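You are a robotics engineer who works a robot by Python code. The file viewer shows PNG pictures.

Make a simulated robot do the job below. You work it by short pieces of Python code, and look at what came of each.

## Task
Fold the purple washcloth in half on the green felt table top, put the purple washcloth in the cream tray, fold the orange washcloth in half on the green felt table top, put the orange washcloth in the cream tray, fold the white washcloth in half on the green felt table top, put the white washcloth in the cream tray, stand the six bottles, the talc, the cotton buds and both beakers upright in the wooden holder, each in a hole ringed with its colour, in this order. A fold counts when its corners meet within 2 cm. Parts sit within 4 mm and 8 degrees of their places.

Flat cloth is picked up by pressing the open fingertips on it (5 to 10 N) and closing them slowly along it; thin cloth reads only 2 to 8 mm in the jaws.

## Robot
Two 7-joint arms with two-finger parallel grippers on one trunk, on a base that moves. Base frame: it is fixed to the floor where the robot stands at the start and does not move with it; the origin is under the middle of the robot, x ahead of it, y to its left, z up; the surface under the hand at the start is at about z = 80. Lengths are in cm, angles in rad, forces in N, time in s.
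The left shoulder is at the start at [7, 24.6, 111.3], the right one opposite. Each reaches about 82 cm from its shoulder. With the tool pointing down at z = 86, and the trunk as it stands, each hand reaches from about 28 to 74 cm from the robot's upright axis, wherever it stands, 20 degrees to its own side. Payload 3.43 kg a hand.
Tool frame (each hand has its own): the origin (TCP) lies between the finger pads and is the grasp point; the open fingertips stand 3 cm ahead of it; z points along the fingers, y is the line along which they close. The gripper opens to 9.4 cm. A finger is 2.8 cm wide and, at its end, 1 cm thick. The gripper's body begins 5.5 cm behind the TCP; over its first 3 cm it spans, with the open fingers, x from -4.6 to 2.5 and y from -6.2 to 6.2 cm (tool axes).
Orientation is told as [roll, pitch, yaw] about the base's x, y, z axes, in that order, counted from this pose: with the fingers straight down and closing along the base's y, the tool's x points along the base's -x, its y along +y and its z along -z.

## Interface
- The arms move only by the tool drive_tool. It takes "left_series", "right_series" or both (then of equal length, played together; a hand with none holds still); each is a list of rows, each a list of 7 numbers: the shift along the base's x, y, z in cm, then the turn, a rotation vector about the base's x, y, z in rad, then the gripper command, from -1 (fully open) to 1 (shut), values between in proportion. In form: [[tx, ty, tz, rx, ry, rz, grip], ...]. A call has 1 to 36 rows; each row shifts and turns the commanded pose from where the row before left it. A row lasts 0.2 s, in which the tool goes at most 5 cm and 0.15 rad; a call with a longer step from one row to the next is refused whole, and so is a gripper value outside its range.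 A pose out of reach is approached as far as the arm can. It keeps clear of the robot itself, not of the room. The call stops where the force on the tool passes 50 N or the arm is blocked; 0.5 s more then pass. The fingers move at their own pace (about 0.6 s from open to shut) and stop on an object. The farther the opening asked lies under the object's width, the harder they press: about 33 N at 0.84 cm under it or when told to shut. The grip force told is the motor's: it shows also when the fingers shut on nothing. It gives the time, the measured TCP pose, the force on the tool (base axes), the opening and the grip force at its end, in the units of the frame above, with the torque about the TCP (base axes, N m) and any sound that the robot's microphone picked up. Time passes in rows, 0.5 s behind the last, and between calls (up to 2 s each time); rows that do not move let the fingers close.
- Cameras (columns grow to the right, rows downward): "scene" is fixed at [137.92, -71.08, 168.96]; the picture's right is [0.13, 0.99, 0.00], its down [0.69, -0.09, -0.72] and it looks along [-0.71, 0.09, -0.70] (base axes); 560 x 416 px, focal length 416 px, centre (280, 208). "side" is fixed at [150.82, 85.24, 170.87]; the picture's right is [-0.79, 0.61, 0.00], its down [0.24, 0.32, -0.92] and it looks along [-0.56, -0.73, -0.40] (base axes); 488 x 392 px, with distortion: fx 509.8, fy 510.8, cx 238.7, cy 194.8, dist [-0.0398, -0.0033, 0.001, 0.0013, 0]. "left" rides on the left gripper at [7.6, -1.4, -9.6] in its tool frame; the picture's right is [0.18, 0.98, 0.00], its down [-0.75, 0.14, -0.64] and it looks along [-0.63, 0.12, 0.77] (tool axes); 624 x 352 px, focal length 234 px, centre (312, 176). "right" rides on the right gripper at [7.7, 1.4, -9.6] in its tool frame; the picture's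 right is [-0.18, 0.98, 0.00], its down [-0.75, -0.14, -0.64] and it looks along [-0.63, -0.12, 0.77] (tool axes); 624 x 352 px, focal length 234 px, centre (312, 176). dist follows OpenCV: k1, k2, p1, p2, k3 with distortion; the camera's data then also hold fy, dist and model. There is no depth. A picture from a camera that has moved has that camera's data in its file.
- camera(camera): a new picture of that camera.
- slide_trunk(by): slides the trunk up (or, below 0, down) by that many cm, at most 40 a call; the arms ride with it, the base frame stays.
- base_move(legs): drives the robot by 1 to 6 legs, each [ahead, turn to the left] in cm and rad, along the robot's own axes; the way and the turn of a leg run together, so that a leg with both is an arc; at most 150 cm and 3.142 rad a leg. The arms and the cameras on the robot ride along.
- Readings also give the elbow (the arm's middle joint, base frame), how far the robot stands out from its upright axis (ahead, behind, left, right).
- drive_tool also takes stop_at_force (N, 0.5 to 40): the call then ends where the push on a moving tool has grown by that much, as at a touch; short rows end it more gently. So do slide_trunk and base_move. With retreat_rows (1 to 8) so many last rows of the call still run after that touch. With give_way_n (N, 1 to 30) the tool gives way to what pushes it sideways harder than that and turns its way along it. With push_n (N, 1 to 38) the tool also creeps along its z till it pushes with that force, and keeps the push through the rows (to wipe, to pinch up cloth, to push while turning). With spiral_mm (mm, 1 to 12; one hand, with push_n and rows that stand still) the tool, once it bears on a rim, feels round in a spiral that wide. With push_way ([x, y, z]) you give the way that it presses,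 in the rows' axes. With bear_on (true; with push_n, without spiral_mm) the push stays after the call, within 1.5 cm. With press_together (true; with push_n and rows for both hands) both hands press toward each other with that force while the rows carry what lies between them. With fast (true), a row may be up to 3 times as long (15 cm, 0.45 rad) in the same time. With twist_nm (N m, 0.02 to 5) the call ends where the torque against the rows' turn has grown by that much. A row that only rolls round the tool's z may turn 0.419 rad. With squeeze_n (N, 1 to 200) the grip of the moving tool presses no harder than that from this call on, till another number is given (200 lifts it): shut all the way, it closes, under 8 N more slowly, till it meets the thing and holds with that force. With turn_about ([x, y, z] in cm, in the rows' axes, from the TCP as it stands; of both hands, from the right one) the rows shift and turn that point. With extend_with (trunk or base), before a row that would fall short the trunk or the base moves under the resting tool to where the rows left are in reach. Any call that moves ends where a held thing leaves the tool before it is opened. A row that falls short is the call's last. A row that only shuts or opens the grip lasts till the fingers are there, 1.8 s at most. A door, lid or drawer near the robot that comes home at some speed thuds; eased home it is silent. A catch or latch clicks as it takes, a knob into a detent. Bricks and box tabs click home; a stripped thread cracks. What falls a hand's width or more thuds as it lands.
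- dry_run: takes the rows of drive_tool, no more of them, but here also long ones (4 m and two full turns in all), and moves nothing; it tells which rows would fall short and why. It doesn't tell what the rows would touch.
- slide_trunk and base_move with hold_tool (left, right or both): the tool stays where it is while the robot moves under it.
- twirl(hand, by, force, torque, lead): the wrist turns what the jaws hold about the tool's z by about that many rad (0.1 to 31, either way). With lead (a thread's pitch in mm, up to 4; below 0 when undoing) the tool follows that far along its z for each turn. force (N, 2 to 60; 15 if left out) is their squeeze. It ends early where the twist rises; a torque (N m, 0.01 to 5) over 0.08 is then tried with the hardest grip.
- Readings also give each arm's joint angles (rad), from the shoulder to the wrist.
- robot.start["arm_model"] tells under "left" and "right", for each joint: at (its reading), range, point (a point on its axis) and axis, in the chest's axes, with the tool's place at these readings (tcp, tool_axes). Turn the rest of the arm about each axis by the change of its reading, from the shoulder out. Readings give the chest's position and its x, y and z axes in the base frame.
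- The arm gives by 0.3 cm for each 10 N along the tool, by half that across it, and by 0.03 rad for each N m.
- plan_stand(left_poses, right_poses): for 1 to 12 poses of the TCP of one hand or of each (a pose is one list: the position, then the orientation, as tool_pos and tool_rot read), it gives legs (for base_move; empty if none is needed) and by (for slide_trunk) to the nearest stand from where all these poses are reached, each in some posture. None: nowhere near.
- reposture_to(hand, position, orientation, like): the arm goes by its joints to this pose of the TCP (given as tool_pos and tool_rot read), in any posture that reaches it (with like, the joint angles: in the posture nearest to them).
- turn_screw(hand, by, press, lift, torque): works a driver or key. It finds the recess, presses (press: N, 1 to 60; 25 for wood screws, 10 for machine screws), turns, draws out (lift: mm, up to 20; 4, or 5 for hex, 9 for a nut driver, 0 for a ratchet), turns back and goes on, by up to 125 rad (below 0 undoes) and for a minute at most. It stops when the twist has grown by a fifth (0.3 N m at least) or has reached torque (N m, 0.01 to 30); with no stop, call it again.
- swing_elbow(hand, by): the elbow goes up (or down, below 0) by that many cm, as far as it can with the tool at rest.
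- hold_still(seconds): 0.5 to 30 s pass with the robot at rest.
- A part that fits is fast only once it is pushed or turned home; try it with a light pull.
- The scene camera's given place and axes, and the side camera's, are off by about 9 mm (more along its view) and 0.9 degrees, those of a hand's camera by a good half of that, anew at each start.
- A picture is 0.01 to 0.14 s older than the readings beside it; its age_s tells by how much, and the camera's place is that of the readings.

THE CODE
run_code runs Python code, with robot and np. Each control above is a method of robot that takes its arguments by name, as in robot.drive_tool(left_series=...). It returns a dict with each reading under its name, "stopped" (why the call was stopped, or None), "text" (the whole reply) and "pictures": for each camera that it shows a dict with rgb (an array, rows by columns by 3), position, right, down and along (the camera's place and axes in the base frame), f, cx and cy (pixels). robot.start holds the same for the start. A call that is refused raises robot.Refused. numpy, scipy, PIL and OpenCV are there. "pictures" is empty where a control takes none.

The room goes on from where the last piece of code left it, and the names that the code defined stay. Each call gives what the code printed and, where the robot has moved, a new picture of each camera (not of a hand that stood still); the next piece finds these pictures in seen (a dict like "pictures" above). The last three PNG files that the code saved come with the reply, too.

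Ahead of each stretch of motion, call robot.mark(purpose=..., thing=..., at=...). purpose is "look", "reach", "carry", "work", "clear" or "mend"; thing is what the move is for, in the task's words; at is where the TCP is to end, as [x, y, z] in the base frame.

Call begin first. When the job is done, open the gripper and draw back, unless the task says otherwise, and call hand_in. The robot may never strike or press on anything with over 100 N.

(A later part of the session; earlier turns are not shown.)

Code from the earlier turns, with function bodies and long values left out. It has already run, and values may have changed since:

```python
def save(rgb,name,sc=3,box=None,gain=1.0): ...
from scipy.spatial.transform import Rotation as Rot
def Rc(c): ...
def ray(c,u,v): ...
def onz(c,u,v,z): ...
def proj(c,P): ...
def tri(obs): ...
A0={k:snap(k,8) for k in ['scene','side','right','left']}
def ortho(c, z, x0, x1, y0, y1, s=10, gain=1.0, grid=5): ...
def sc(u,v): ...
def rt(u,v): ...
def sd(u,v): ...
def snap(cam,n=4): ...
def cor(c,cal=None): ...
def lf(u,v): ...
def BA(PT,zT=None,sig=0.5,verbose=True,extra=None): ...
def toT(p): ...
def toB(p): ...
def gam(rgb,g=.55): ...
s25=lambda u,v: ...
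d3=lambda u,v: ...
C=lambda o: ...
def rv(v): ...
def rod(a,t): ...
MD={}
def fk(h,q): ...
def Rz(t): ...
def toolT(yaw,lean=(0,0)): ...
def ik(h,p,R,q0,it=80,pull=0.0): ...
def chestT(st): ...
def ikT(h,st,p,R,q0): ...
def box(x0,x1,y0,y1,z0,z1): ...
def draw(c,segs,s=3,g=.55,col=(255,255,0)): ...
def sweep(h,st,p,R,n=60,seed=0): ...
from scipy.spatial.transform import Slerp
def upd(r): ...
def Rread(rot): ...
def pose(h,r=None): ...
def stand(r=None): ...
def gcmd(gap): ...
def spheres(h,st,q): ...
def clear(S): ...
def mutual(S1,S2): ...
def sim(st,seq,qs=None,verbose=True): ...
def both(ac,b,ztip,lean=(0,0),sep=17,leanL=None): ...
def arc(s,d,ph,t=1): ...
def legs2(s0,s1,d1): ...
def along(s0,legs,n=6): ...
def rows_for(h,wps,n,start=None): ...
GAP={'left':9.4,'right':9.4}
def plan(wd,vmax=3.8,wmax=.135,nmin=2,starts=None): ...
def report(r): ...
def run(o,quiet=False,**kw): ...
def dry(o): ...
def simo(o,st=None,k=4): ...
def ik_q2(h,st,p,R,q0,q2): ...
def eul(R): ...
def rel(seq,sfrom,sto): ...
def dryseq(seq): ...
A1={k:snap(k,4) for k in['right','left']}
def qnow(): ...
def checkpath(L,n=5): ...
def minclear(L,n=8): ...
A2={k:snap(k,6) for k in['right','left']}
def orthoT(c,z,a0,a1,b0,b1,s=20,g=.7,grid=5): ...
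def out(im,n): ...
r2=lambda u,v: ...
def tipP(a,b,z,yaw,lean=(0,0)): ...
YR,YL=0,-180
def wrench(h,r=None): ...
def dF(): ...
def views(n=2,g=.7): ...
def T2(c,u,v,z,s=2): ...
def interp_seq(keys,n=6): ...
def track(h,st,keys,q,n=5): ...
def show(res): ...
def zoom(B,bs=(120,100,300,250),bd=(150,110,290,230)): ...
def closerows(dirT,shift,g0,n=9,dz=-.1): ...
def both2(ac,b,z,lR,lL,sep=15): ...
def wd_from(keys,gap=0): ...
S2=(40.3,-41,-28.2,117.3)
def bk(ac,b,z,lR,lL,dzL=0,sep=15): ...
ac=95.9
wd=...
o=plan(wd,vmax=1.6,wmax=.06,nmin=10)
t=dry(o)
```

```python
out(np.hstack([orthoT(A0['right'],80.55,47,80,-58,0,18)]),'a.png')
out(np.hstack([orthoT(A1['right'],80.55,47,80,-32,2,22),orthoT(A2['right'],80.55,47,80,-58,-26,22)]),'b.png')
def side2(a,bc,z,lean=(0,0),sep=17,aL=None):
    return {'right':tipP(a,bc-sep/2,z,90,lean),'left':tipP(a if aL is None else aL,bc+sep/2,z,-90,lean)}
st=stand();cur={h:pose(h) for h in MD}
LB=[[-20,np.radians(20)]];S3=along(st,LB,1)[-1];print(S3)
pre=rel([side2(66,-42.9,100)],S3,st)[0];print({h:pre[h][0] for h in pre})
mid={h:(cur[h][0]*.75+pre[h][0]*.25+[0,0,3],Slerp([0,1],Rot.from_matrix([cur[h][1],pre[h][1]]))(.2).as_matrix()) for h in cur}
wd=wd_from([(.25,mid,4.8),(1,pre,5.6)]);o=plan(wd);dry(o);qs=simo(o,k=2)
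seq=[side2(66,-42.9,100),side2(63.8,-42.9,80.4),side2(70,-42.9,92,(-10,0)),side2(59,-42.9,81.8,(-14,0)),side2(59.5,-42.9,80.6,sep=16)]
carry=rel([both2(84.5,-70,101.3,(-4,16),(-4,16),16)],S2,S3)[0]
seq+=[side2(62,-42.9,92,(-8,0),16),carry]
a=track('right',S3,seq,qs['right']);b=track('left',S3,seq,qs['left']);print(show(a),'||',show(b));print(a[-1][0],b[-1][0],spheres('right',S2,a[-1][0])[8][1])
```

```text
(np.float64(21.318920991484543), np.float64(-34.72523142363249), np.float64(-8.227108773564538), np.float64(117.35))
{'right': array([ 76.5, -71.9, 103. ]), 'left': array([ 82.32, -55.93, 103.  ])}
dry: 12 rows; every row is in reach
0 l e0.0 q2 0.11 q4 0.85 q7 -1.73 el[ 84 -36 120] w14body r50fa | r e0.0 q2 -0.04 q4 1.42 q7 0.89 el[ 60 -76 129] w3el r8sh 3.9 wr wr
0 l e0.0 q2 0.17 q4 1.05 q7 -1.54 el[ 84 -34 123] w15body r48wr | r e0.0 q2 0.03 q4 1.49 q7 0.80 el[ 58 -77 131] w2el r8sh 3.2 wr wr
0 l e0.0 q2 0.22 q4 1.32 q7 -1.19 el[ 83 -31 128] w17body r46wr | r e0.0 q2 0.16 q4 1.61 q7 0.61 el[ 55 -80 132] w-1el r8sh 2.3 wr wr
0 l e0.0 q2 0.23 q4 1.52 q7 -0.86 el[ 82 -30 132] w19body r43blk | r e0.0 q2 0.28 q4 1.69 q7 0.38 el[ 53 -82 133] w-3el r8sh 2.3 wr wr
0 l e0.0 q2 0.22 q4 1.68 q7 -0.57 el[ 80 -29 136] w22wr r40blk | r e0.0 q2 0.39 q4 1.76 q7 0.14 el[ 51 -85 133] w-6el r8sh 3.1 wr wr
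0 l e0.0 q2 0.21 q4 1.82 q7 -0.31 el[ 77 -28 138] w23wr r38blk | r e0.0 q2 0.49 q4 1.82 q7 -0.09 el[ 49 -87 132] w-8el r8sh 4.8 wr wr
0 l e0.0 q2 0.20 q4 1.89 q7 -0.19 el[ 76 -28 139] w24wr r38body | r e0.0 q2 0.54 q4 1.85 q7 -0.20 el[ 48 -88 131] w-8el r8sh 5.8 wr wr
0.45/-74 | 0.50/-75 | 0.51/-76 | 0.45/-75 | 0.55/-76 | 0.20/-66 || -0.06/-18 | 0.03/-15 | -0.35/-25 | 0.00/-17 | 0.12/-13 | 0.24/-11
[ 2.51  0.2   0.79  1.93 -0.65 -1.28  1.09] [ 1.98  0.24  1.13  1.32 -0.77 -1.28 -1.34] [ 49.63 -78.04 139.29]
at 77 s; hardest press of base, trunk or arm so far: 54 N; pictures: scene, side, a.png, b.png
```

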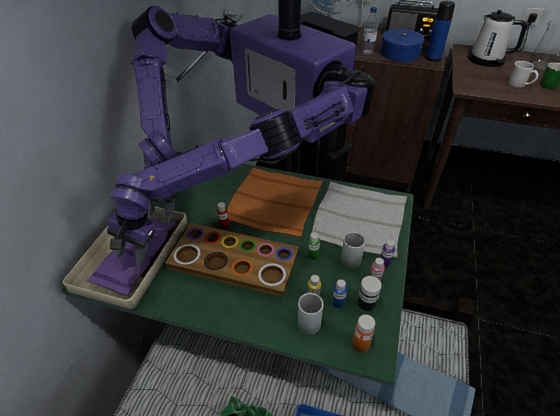

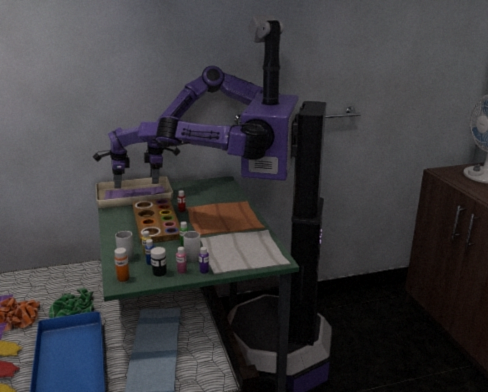

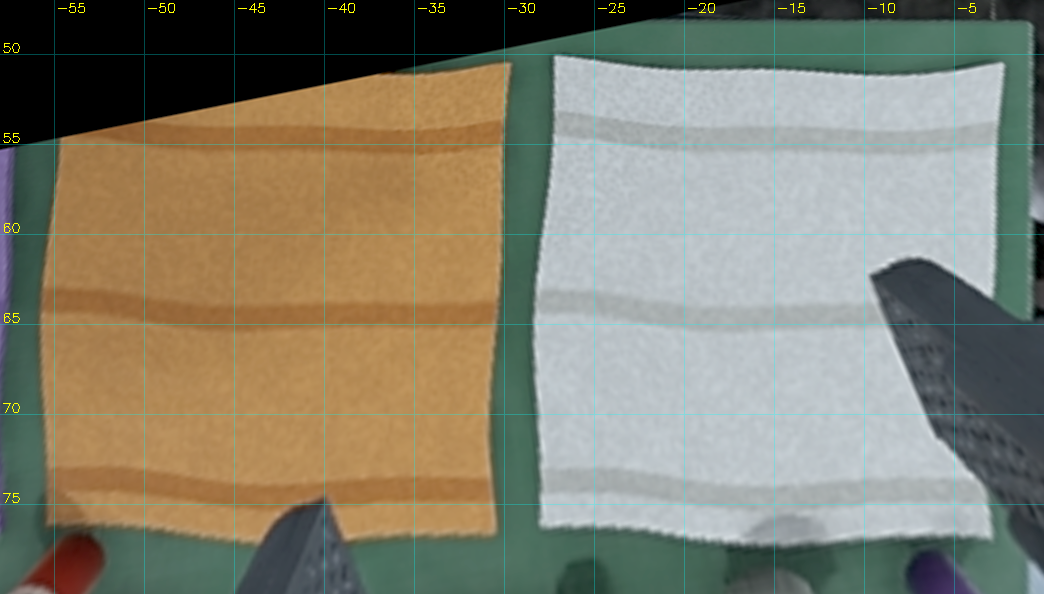

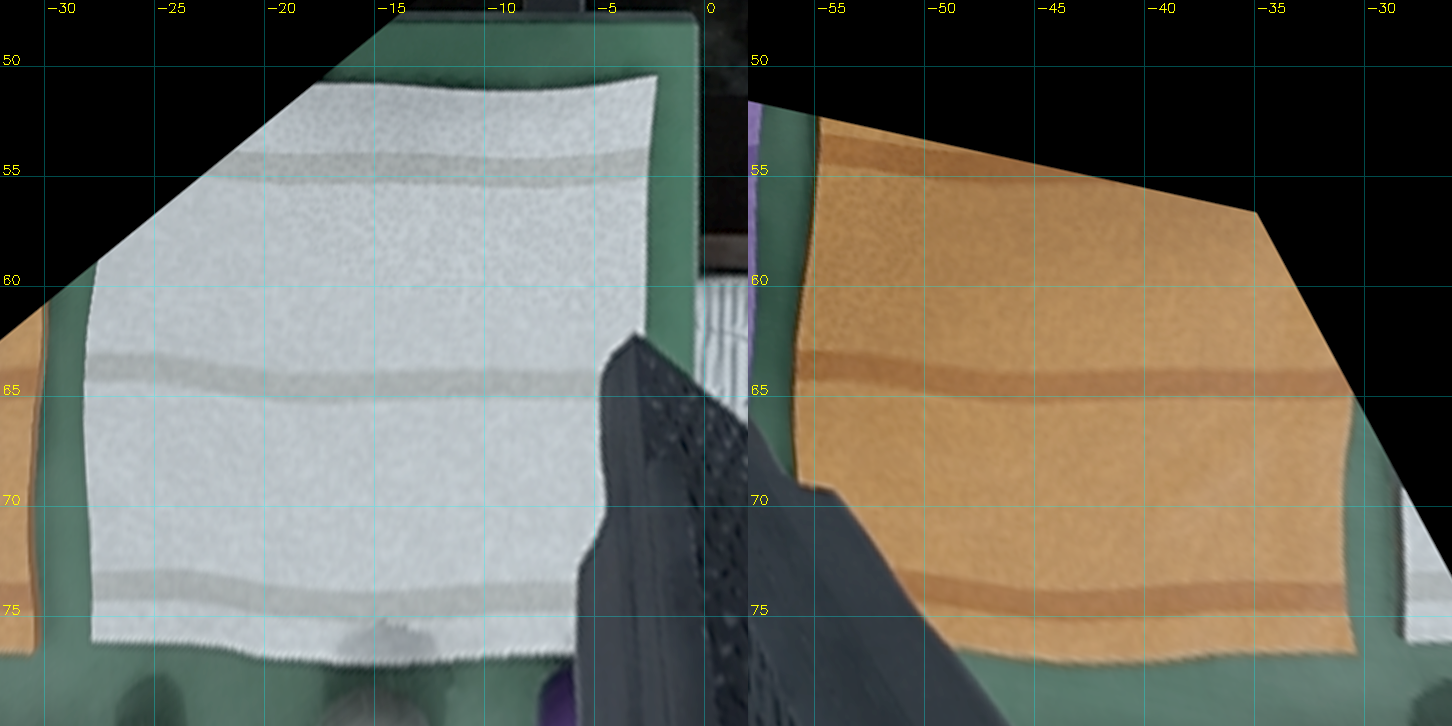

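```python
def side2(a,bc,z,lean=(0,0),sep=17,da=0,dy=0):
    return {'right':tipP(a-da/2,bc-sep/2,z,90+dy,lean),'left':tipP(a+da/2,bc+sep/2,z,-90+dy,lean)}
up=bk(90,-68,96,(-5,14),(-6.5,16),0,16)
wd=wd_from([(1,up,5.6)]);o=plan(wd,vmax=2.5);dry(o);qs=simo(o,k=2)
for LB in([[-20,np.radians(20)]],[[-20,np.radians(16)]],[[-22,np.radians(16)]]):
    S3=along(st,LB,1)[-1];print(np.round(S3,1))
    seq=rel([up],st,S3)+[side2(66,-43,95),side2(63.8,-43,80.4),side2(70.5,-43,92,(-10,0)),side2(59.7,-43,81.8,(-12,0)),side2(59.5,-43,80.6,sep=16),side2(62,-43,92,(-8,0),16),rel([both2(84.5,-70,101.3,(-4,18),(-4,18),16)],S2,S3)[0]]
    a=track('right',S3,seq,qs['right']);b=track('left',S3,seq,qs['left']);print(seq[0]['right'][0],seq[0]['left'][0],show(a),'||',show(b));print(a[-1][0],b[-1][0],spheres('right',S2,a[-1][0])[8][1])
```

```text
dry: 6 rows; every row is in reach
0 r e0.0 q2 -0.04 q4 1.42 q7 0.89 el[ 60 -76 129] w3el r8sh | l e0.0 q2 0.11 q4 0.85 q7 -1.73 el[ 84 -36 120] w14body r50fa 3.9 wr wr
0 r e0.0 q2 -0.02 q4 1.50 q7 0.93 el[ 59 -76 131] w3el r8sh | l e0.0 q2 0.15 q4 0.97 q7 -1.68 el[ 84 -35 122] w14body r49wr 4.0 wr wr
0 r e0.0 q2 0.00 q4 1.65 q7 1.00 el[ 56 -75 134] w4el r8sh | l e0.0 q2 0.20 q4 1.16 q7 -1.58 el[ 84 -33 125] w14body r47wr 4.2 wr wr
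0 r e0.0 q2 0.02 q4 1.71 q7 1.02 el[ 55 -75 136] w4el r8sh | l e0.0 q2 0.23 q4 1.23 q7 -1.54 el[ 84 -32 126] w15body r46wr 4.3 wr wr
[ 21.3 -34.7  -8.2 117.4]
[ 69.34 -45.26  98.9 ] [ 84.27 -39.72  98.86] 0.51/-75 | 0.43/-74 | 0.48/-75 | 0.48/-75 | 0.44/-74 | 0.54/-76 | 0.15/-65 || 0.15/-12 | -0.06/-18 | 0.03/-15 | -0.34/-25 | -0.02/-17 | 0.11/-13 | 0.26/-10
[ 2.53  0.15  0.78  1.93 -0.64 -1.27  1.09] [ 1.99  0.26  1.12  1.35 -0.79 -1.22 -1.36] [ 49.83 -76.68 139.85]
[ 21.5 -34.1 -12.2 117.4]
[ 68.68 -47.92  98.9 ] [ 83.96 -43.43  98.86] 0.44/-75 | 0.37/-74 | 0.41/-74 | 0.43/-75 | 0.38/-74 | 0.48/-76 | 0.15/-66 || 0.20/-12 | -0.03/-19 | 0.07/-15 | -0.35/-27 | 0.01/-18 | 0.14/-13 | 0.26/-12
[ 2.53  0.15  0.78  1.93 -0.64 -1.27  1.09] [ 1.99  0.26  1.12  1.35 -0.79 -1.22 -1.36] [ 49.83 -76.72 139.83]
[ 19.6 -33.4 -12.2 117.4]
[ 66.81 -47.23  98.9 ] [ 82.09 -42.74  98.86] 0.43/-74 | 0.36/-73 | 0.40/-73 | 0.44/-75 | 0.39/-73 | 0.49/-75 | 0.16/-65 || 0.19/-11 | -0.01/-18 | 0.07/-15 | -0.34/-26 | 0.01/-17 | 0.12/-13 | 0.26/-12
[ 2.53  0.16  0.78  1.93 -0.64 -1.28  1.1 ] [ 2.    0.26  1.11  1.35 -0.78 -1.21 -1.36] [ 49.84 -76.79 139.79]
at 77 s; hardest press of base, trunk or arm so far: 54 N; pictures: scene, side
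```

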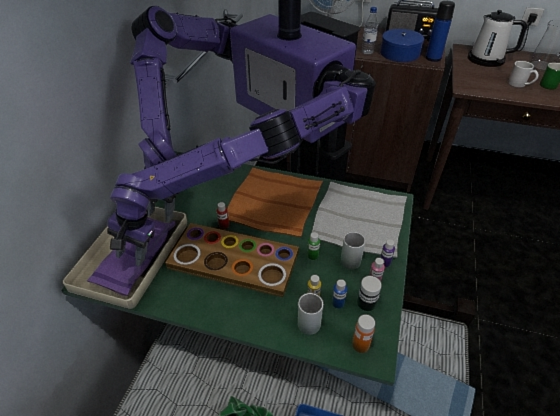

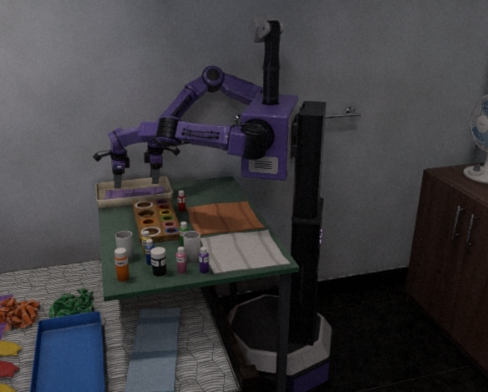

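```python
LB=[[-19,np.radians(20)]];S3=along(st,LB,1)[-1];print(np.round(S3,1))
seq=rel([up],st,S3)+[side2(66,-43,95),side2(63.5,-43,80.4),side2(57,-43,92,(6,0)),side2(67.8,-43,81.8,(12,0)),side2(67.5,-43,80.6,sep=16),side2(65,-43,92,(0,0),16),rel([both2(84.5,-70,101.3,(-4,18),(-4,18),16)],S2,S3)[0]]
a=track('right',S3,seq,qs['right']);b=track('left',S3,seq,qs['left']);print(show(a),'||',show(b));print([round(float(q[0]),2) for q,_,_ in a],[round(float(q[0]),2) for q,_,_ in b],spheres('right',S2,a[-1][0])[8][1])
robot.mark(purpose='reach',thing='orange washcloth',at=toB([63.2,-51.5,83.4]).tolist())
r=run(o)
if r['stopped'] is None and checkpath(LB)>2.5:
    r=upd(robot.base_move(legs=LB));report(r)
```

```text
[ 22.3 -35.   -8.2 117.4]
0.52/-76 | 0.43/-74 | 0.58/-77 | 0.34/-72 | 0.37/-73 | 0.49/-75 | 0.12/-64 || 0.16/-12 | -0.08/-19 | 0.13/-13 | 0.12/-14 | -0.02/-17 | 0.11/-13 | 0.23/-11
[2.14, 1.87, 2.17, 1.77, 1.84, 2.11, 2.56] [2.45, 2.17, 2.46, 1.99, 2.1, 2.4, 2.05] [ 49.69 -75.7  140.38]
t 79.0 stopped: None stand [ 40.2 -41.  -28.2 117.4]
  left tcp [ 97.66 -67.15  98.92] tip [ 97.99 -67.96  96.05] gap 5.57 F [ 4.88 -2.98  5.7 ] M [ 0.81  0.66 -0.06] el [ 84.1 -31.8 126.2] q [ 1.94  0.23  0.97  1.23 -0.77 -1.12 -1.53] {'wall': '14.6body', 'rail': '46.4wr'}
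  right tcp [ 81.75 -67.27  98.91] tip [ 82.03 -67.99  96.01] gap 5.57 F [-0.07 -0.35 -0.7 ] M [-0.03 -0.04  0.04] el [ 55.  -74.9 136.2] q [ 2.35  0.01  0.73  1.72 -0.67 -1.13  1.01] {'wall': '4.2el', 'rail': '7.5sh'}
  > left joints allow a turn about the tool's z of: [1.571, -4.887] / right joints allow a turn about the tool's z of: [1.396, -4.538] / hardest press of base, trunk or arm so far: 54 N / stops so far: 1
[ 36.8 -39.3 -24.2 117.4] 7.0el | [ 33.3 -37.8 -20.2 117.4] 9.7el | [ 29.7 -36.7 -16.2 117.4] 11.2sh | [ 26.  -35.7 -12.2 117.4] 12.2sh | [ 22.3 -35.   -8.2 117.4] 13.2sh | 
t 81.4 stopped: None stand [ 22.4 -35.   -8.5 117.3]
  left tcp [ 85.33 -40.23  98.91] tip [ 85.92 -40.88  96.04] gap 5.57 F [ 5.   -1.42  5.9 ] M [ 0.57  0.85 -0.04] el [ 60.7 -11.4 126.2] q [ 1.94  0.23  0.97  1.23 -0.76 -1.12 -1.53] {'wall': '41.3body', 'rail': '49.8blk'}
  right tcp [ 70.36 -45.74  98.88] tip [ 70.85 -46.33  95.98] gap 5.57 F [-0.15 -0.17 -0.4 ] M [-0.05 -0.06  0.03] el [ 47.9 -62.1 136. ] q [ 2.34  0.02  0.74  1.72 -0.67 -1.15  1.02] {'wall': '17.0el', 'rail': '13.2sh'}
  > hardest press of base, trunk or arm so far: 54 N / stops so far: 1
at 81 s; hardest press of base, trunk or arm so far: 54 N; pictures: scene, right, left, side
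```

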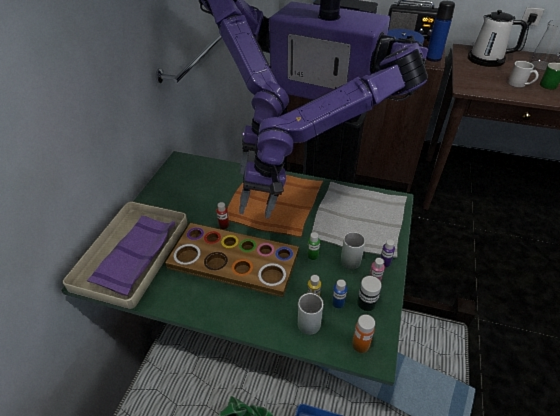

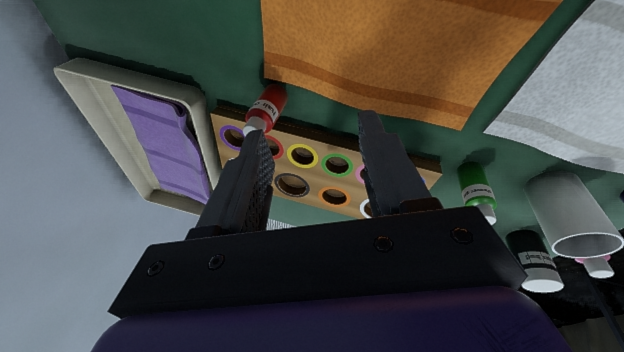

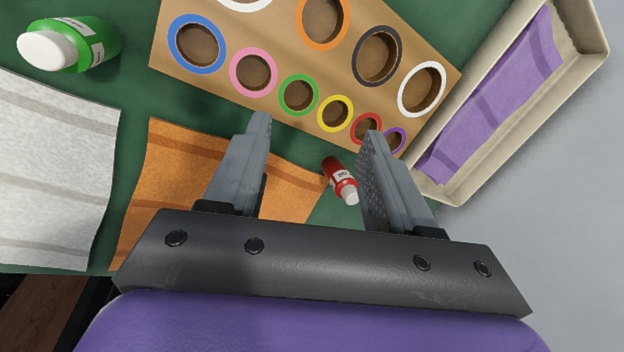

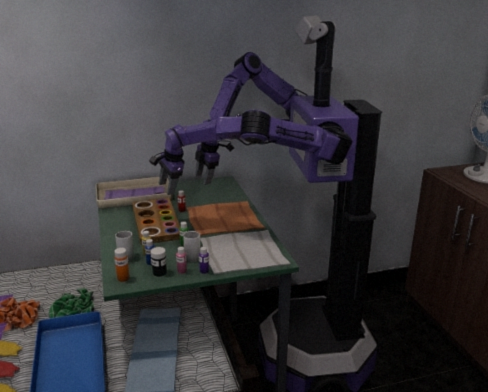

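```python
A5={k:snap(k,4) for k in['right','left','scene']}
def pair(a,b,z,psi,lean=(0,0),sep=17,leanL=None,dzL=0):
    u=np.array([np.cos(np.radians(psi)),np.sin(np.radians(psi))])*sep/2
    return {'right':tipP(a-u[0],b-u[1],z,psi,lean),'left':tipP(a+u[0],b+u[1],z+dzL,psi-180,lean if leanL is None else leanL)}
PO=(63.25,-43.05)
wd=wd_from([(.42,pair(70,-43.3,94.5,55,(-4,7),17),5.6),(.82,pair(63.5,-43.05,86.5,86,(0,0),17),5.6),(1,pair(*PO,81.2,88.4),5.6)])
o=plan(wd,vmax=3);t=dry(o);qs=simo(o,k=3)
def safe(o,st=None,q2min=-.24,wall=1.2,mut=2.8,verbose=False):
    st=st or stand(); qs=qnow(); worst=dict(q2=9,wall=99,rail=99,mut=99,e=0,q4=9)
    for i in range(len(next(iter(o.values()))[1])):
        for h in o:
            qs[h],e,_=ikT(h,st,*o[h][1][i],qs[h]); worst['e']=max(worst['e'],e); worst['q2']=min(worst['q2'],qs[h][1]); worst['q4']=min(worst['q4'],qs[h][3])
        S={h:spheres(h,st,qs[h]) for h in qs}; c=clear(S['right']); worst['wall']=min(worst['wall'],c['wall'][0]); worst['rail']=min(worst['rail'],c['rail'][0]); worst['mut']=min(worst['mut'],mutual(S['left'],S['right'])[0])
    ok=worst['q2']>=q2min and worst['wall']>=wall and worst['rail']>=3 and worst['mut']>=mut and worst['e']<.1 and worst['q4']>.35
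    print('safe',ok,{k:round(float(v),2) for k,v in worst.items()}); return ok
def go(wd,purpose,thing,vmax=3,wmax=.135,nmin=2,chk={},at=None,**kw):
    o=plan(wd,vmax=vmax,wmax=wmax,nmin=nmin)
    if not safe(o,**chk): simo(o,k=2); return None
    if 'every row' not in dry(o): return None
    h=next(iter(wd)); robot.mark(purpose=purpose,thing=thing,at=toB(wd[h][-1][1] if at is None else at).tolist())
    return run(o,**kw)
r=go(wd,'reach','orange washcloth')
if r: B=views(3);Z0={h:wrench(h) for h in MD};save(gam(A5['scene']['rgb'],.7),'b.png',8,(60,190,200,320))
```

```text
dry: 15 rows; every row is in reach
0 r e0.0 q2 0.02 q4 1.72 q7 1.02 el[ 48 -62 136] w17el r13sh | l e0.0 q2 0.23 q4 1.23 q7 -1.53 el[ 61 -11 126] w41body r50blk 4.4 wr wr
0 r e0.0 q2 0.14 q4 1.84 q7 0.83 el[ 47 -66 136] w14el r13sh | l e0.0 q2 0.28 q4 1.43 q7 -1.24 el[ 60 -10 129] w43body r48blk 5.0 wr wr
0 r e0.0 q2 0.29 q4 1.94 q7 0.52 el[ 47 -70 135] w9el r13sh | l e0.0 q2 0.30 q4 1.66 q7 -0.86 el[ 58  -9 132] w46body r47blk 5.8 wr wr
0 r e0.0 q2 0.42 q4 2.01 q7 0.22 el[ 47 -73 132] w6el r13sh | l e0.0 q2 0.22 q4 1.89 q7 -0.46 el[ 56 -11 135] w46wr r44wr 5.5 wr wr
0 r e0.0 q2 0.47 q4 1.98 q7 -0.08 el[ 49 -75 127] w4el r12up | l e0.0 q2 0.05 q4 1.97 q7 -0.15 el[ 56 -15 134] w45wr r42wr 5.8 wr wr
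0 r e0.0 q2 0.43 q4 1.92 q7 -0.10 el[ 50 -74 124] w5el r10el | l e0.0 q2 -0.04 q4 1.92 q7 -0.10 el[ 57 -18 132] w45wr r42wr 5.8 wr wr
safe True {'q2': -0.04, 'wall': 4.0, 'rail': 10.5, 'mut': 4.4, 'e': 0.01, 'q4': 1.23}
dry: 15 rows; every row is in reach
t 85.0 stopped: None stand [ 22.4 -35.   -8.5 117.4]
  left tcp [ 63.52 -34.55  84.23] tip [ 63.51 -34.55  81.23] gap 5.57 F [ 3.52 -0.94  3.7 ] M [0.27 0.51 0.07] el [ 57.3 -18.2 131.9] q [ 2.19 -0.05  0.51  1.92 -0.76 -0.57 -0.12] {'wall': '45.4wr', 'rail': '41.7wr'}
  right tcp [ 62.98 -51.53  84.23] tip [ 62.97 -51.54  81.23] gap 5.57 F [-0.16 -0.39 -0.7 ] M [-0.01 -0.08  0.16] el [ 50.2 -74.  124.6] q [ 1.92  0.42  0.77  1.92 -1.17 -1.01 -0.1 ] {'wall': '5.1el', 'rail': '10.8el'}
  > left joints allow a turn about the tool's z of: [3.316, -1.571] / right joints allow a turn about the tool's z of: [4.189, -2.967] / hardest press of base, trunk or arm so far: 54 N / stops so far: 1
at 85 s; hardest press of base, trunk or arm so far: 54 N; pictures: scene, right, left, side, a.png, b.png
```

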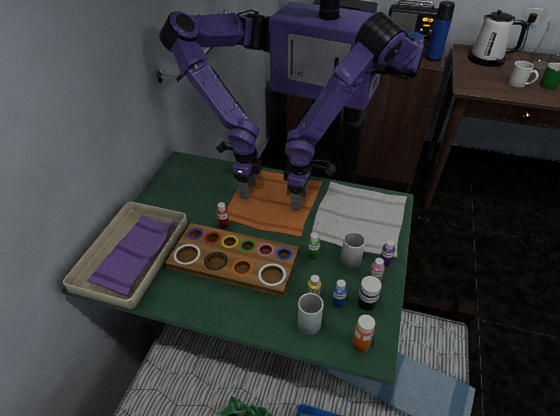

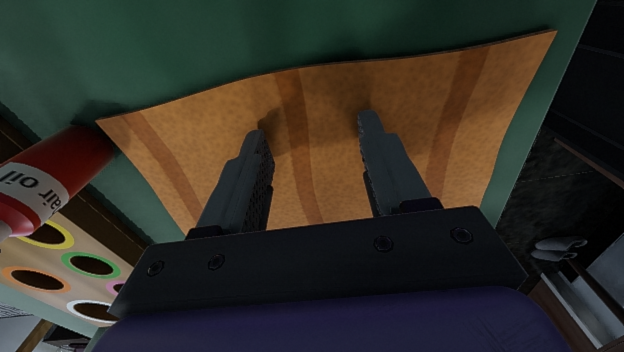

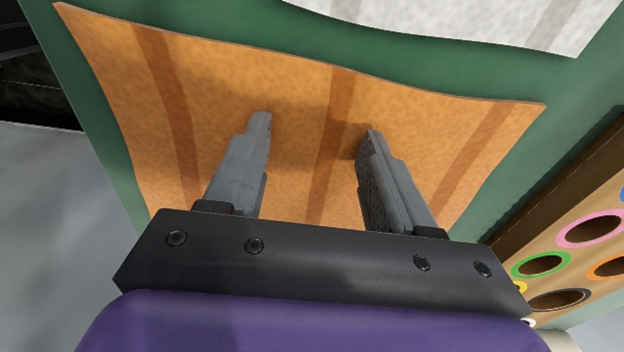

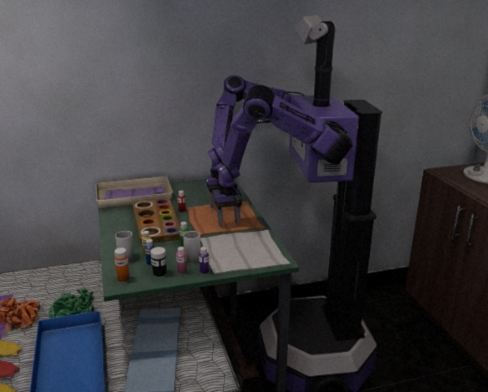

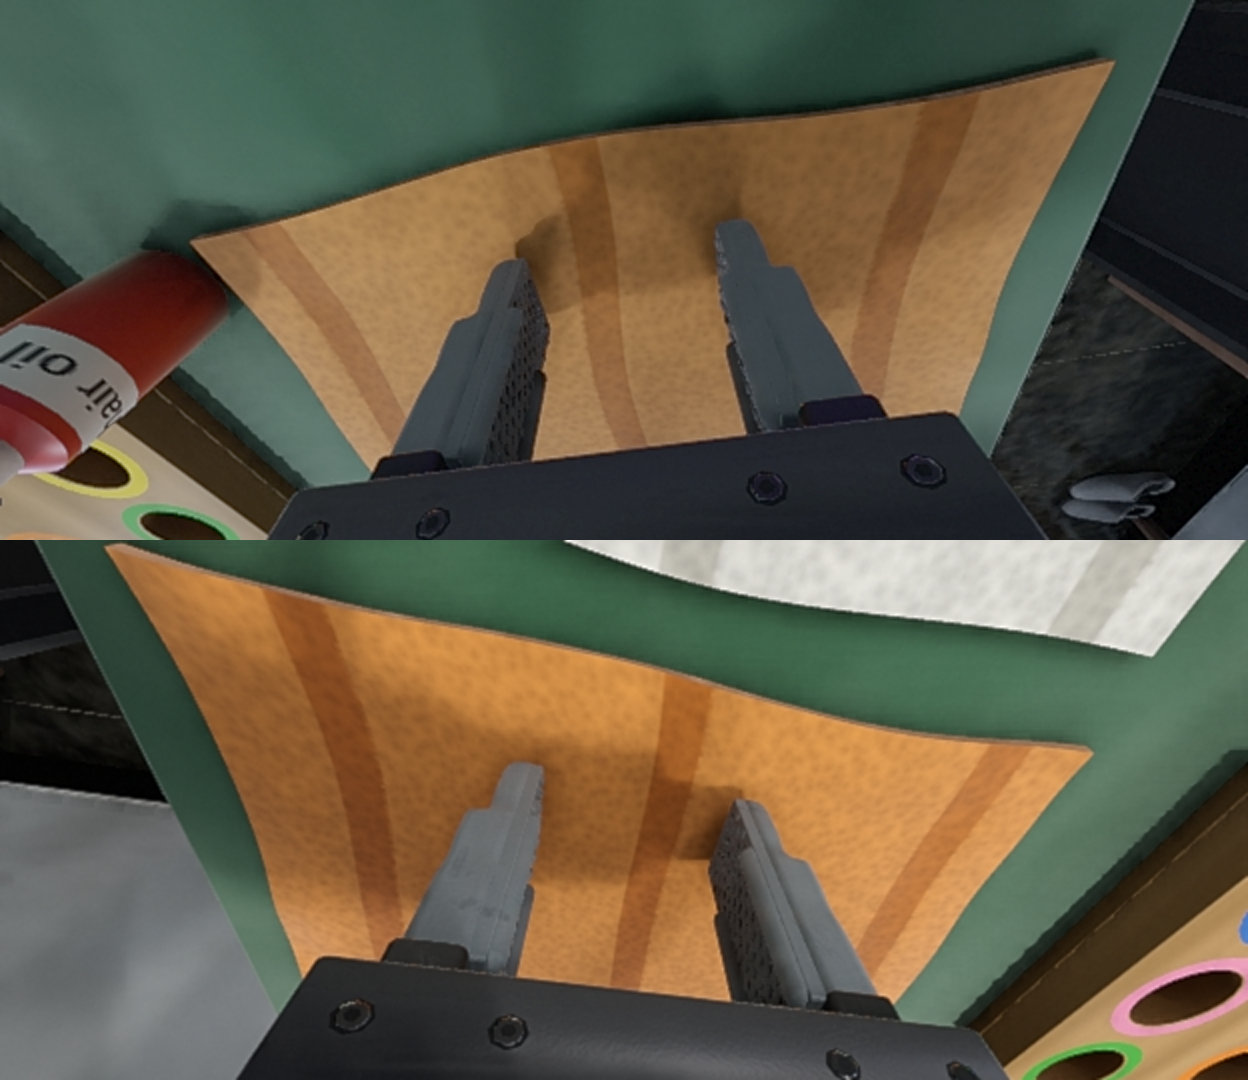

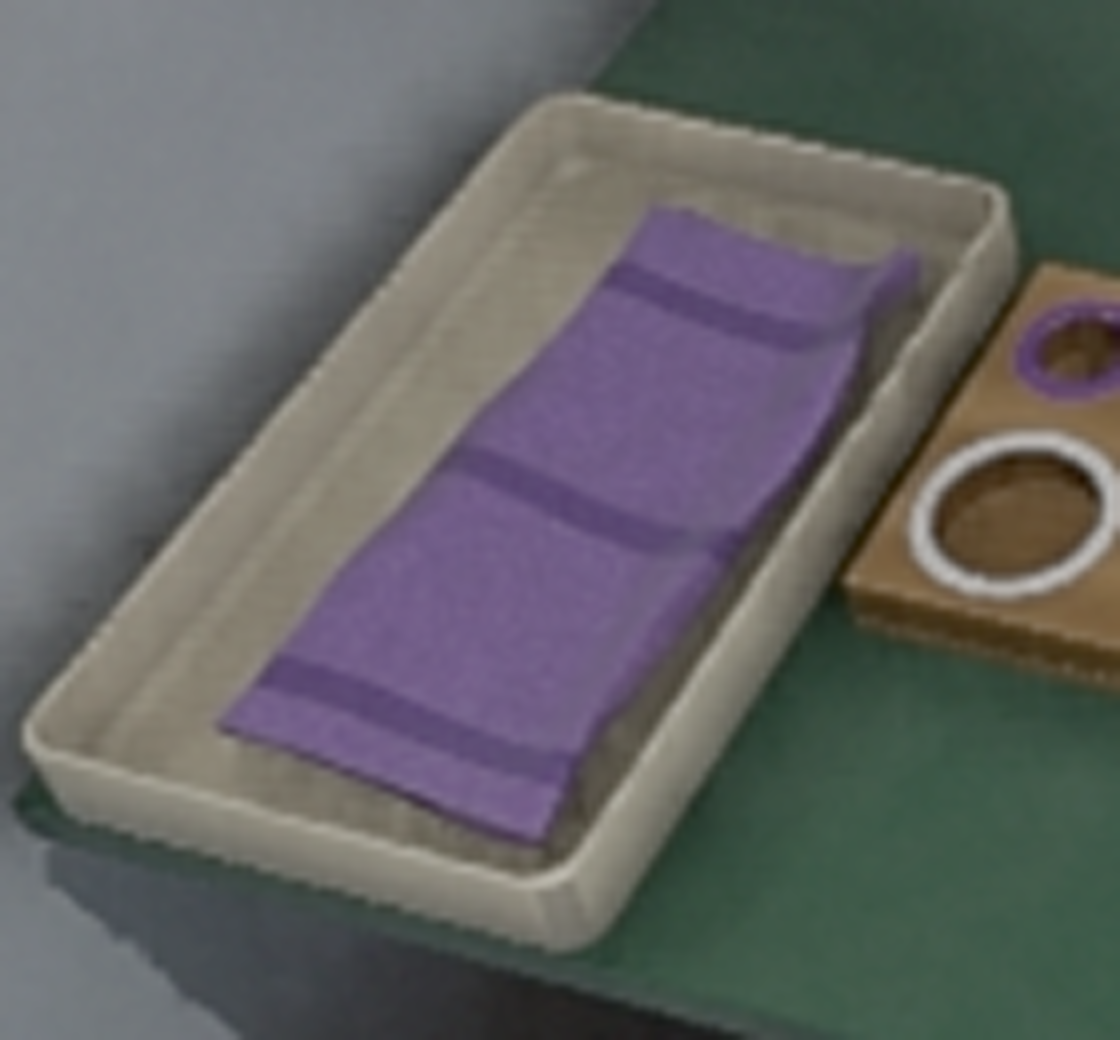

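```python
print(T2(B['right'],190,243,80.5),T2(B['right'],1115,61,80.5),T2(B['left'],103,7,80.5),T2(B['left'],1093,213,80.5))
def press(zc,gap,thing,shift={}):
    ser={}
    for h in MD:
        p,R=pose(h); dz=zc-(p+3*R[:,2])[2]; s=toB(shift.get(h,[0,0,0]))
        ser[h+'_series']=[[*(s*f2+[0,0,dz*f]),0,0,0,gcmd(gap)] for f,f2 in zip((.35,.33,.2,.12,0,0),(.6,.4,0,0,0,0))]
    robot.mark(purpose='work',thing=thing,at=toB(pose('right')[0]).tolist())
    r=upd(robot.drive_tool(**{k:np.array(v).tolist() for k,v in ser.items()}));report(r);dF();return r
r=press(80.13,5.6,'orange washcloth')
```

```text
[ 75.98 -55.45  80.5 ] [ 49.93 -54.7   80.5 ] [ 50.28 -29.46  80.5 ] [ 76.79 -30.29  80.5 ]
t 86.3 stopped: None stand [ 22.3 -35.   -8.5 117.4]
  left tcp [ 63.53 -34.57  83.36] tip [ 63.52 -34.57  80.36] gap 5.57 F [ 3.92 -0.35 11.4 ] M [0.33 0.5  0.06] el [ 57.5 -18.7 131.3] q [ 2.16 -0.07  0.49  1.91 -0.77 -0.55 -0.12] {'wall': '45.5wr', 'rail': '41.8wr'}
  right tcp [ 63.01 -51.56  83.34] tip [ 63.01 -51.57  80.34] gap 5.57 F [-0.14 -0.71  5.  ] M [-0.06 -0.1   0.14] el [ 50.6 -73.8 124.1] q [ 1.9   0.41  0.76  1.9  -1.19 -0.99 -0.1 ] {'wall': '5.3el', 'rail': '10.5el'}
  > left joints allow a turn about the tool's z of: [3.316, -1.571] / right joints allow a turn about the tool's z of: [4.189, -2.967] / hardest press of base, trunk or arm so far: 54 N / stops so far: 1
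 d left [ 0.4   0.6   7.7   0.06 -0.01 -0.01]
 d right [ 0.02 -0.32  5.7  -0.05 -0.02 -0.02]
at 86 s; hardest press of base, trunk or arm so far: 54 N; pictures: scene, right, left, side
```

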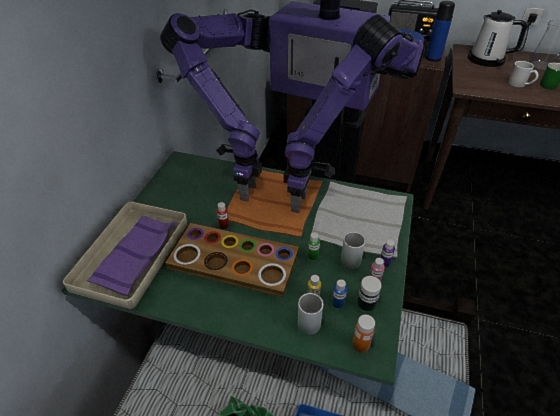

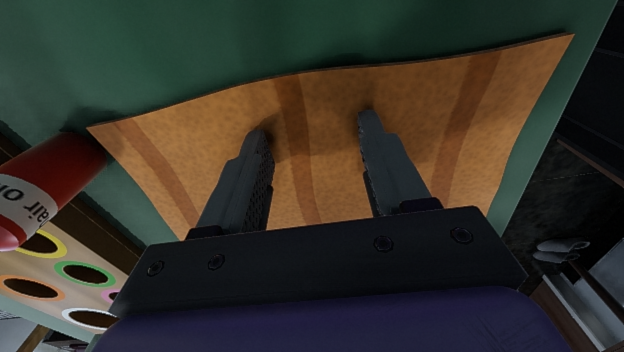

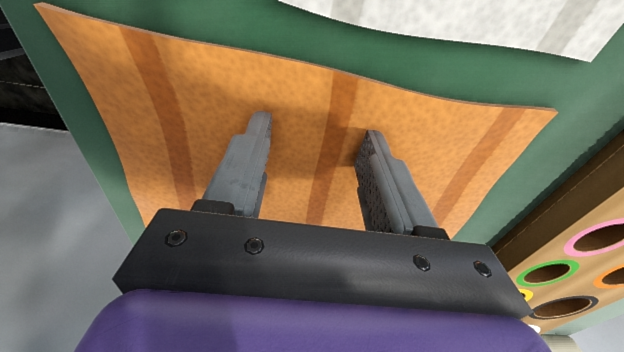

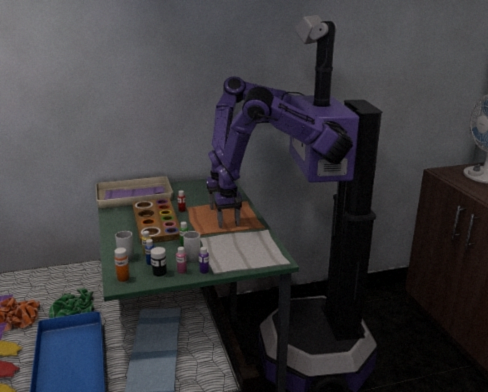

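```python
def pinch(g0=5.6,dz={'left':-.03,'right':-.08}):
    gs=np.linspace(g0,.95,14)[1:]
    ser={h+'_series':[[0,0,dz[h]/13,0,0,0,gcmd(x)] for x in gs]+[[0,0,0,0,0,0,1.]]*2 for h in MD}
    r=upd(robot.drive_tool(**ser));report(r);dF();GAP.update(left=0,right=0);print(r['left_grasp_force'],r['right_grasp_force']);return r
r=pinch();B=views()
```

```text
t 97.5 stopped: None stand [ 22.3 -34.9  -8.5 117.4]
  left tcp [ 63.37 -34.6   83.38] tip [ 63.37 -34.62  80.38] gap 0.61 F [ 2.21 -2.23 11.4 ] M [0.28 0.58 0.07] el [ 57.5 -18.7 131.3] q [ 2.17 -0.07  0.49  1.91 -0.77 -0.54 -0.12] {'wall': '45.5wr', 'rail': '41.8wr'}
  right tcp [ 63.03 -51.46  83.35] tip [ 63.04 -51.44  80.35] gap 0.75 F [1.23 1.48 7.8 ] M [ 0.02 -0.16  0.13] el [ 50.5 -74.1 123.8] q [ 1.88  0.42  0.78  1.9  -1.2  -1.   -0.1 ] {'wall': '5.0el', 'rail': '9.9el'}
  > left joints allow a turn about the tool's z of: [3.316, -1.571] / right joints allow a turn about the tool's z of: [4.189, -2.967] / hardest press of base, trunk or arm so far: 54 N / stops so far: 1
 d left [-1.31 -1.29  7.7   0.01  0.07  0.  ]
 d right [ 1.4   1.87  8.5   0.03 -0.08 -0.03]
16.5 20.6
at 98 s; hardest press of base, trunk or arm so far: 54 N; pictures: scene, right, left, side, a.png
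```

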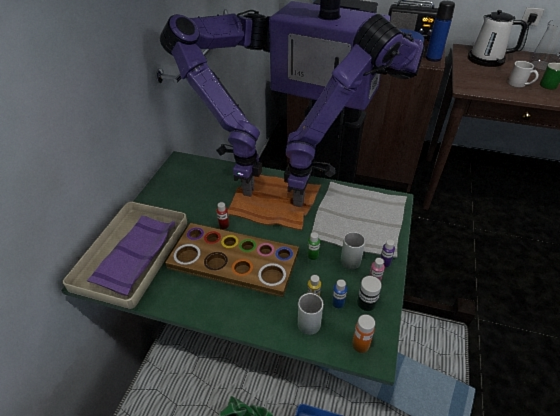

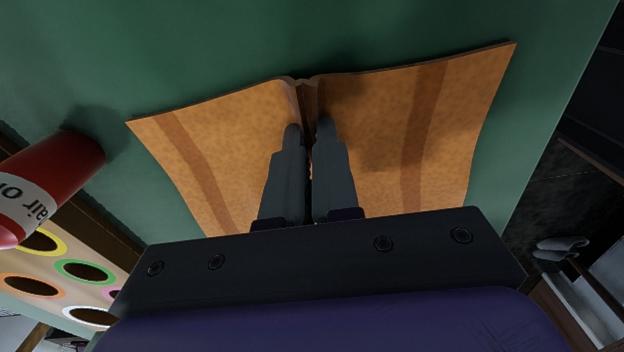

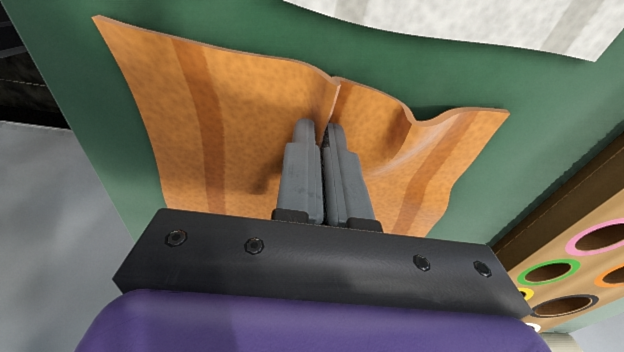

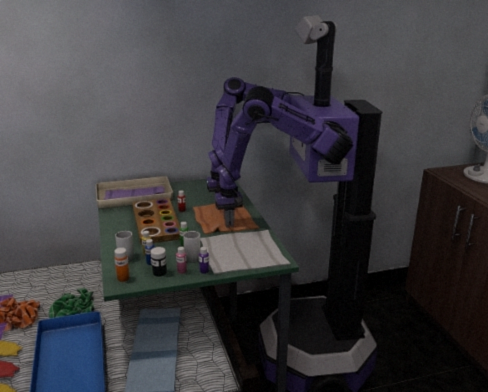

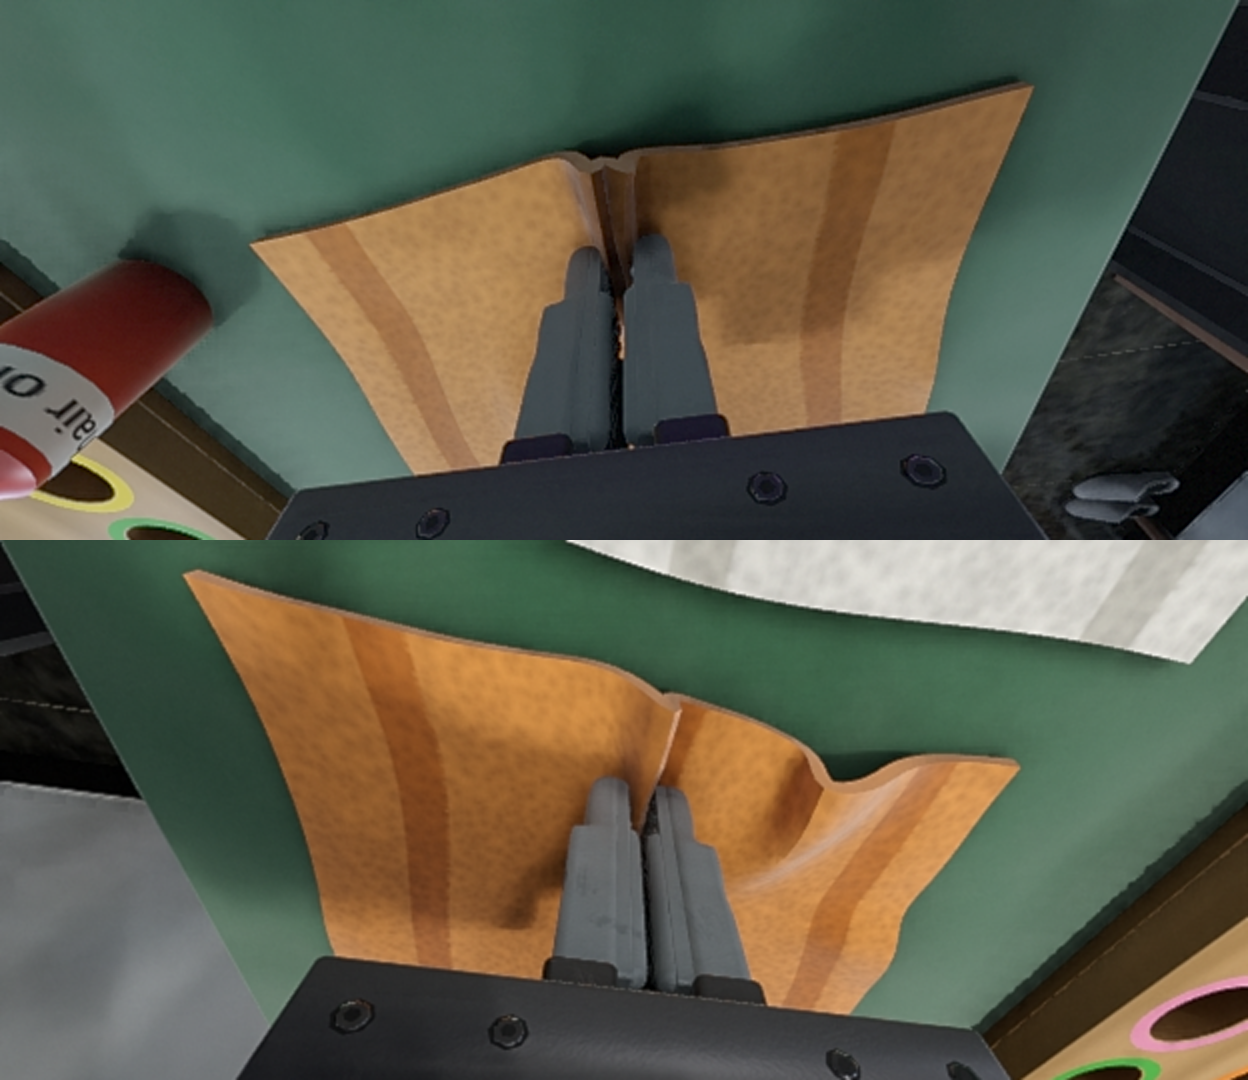

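```python
B={k:snap(k,4) for k in['right','left','scene','side']}
print(T2(B['right'],249,245,80.5),T2(B['right'],1033,85,80.5),T2(B['left'],183,34,80.5),T2(B['left'],1020,228,80.5))
out(np.hstack([orthoT(B['right'],80.55,49,79,-58,-38,30),orthoT(B['left'],80.55,49,79,-48,-28,30)]),'a.png')
save(gam(B['scene']['rgb'],.7),'b.png',10,(215,150,335,245));save(B['left']['rgb'],'c.png',6,(270,40,520,190))
```

```text
[ 73.49 -55.17  80.5 ] [ 52.47 -54.79  80.5 ] [ 52.42 -29.6   80.5 ] [ 74.01 -30.86  80.5 ]
at 98 s; hardest press of base, trunk or arm so far: 54 N; pictures: a.png, b.png, c.png
```

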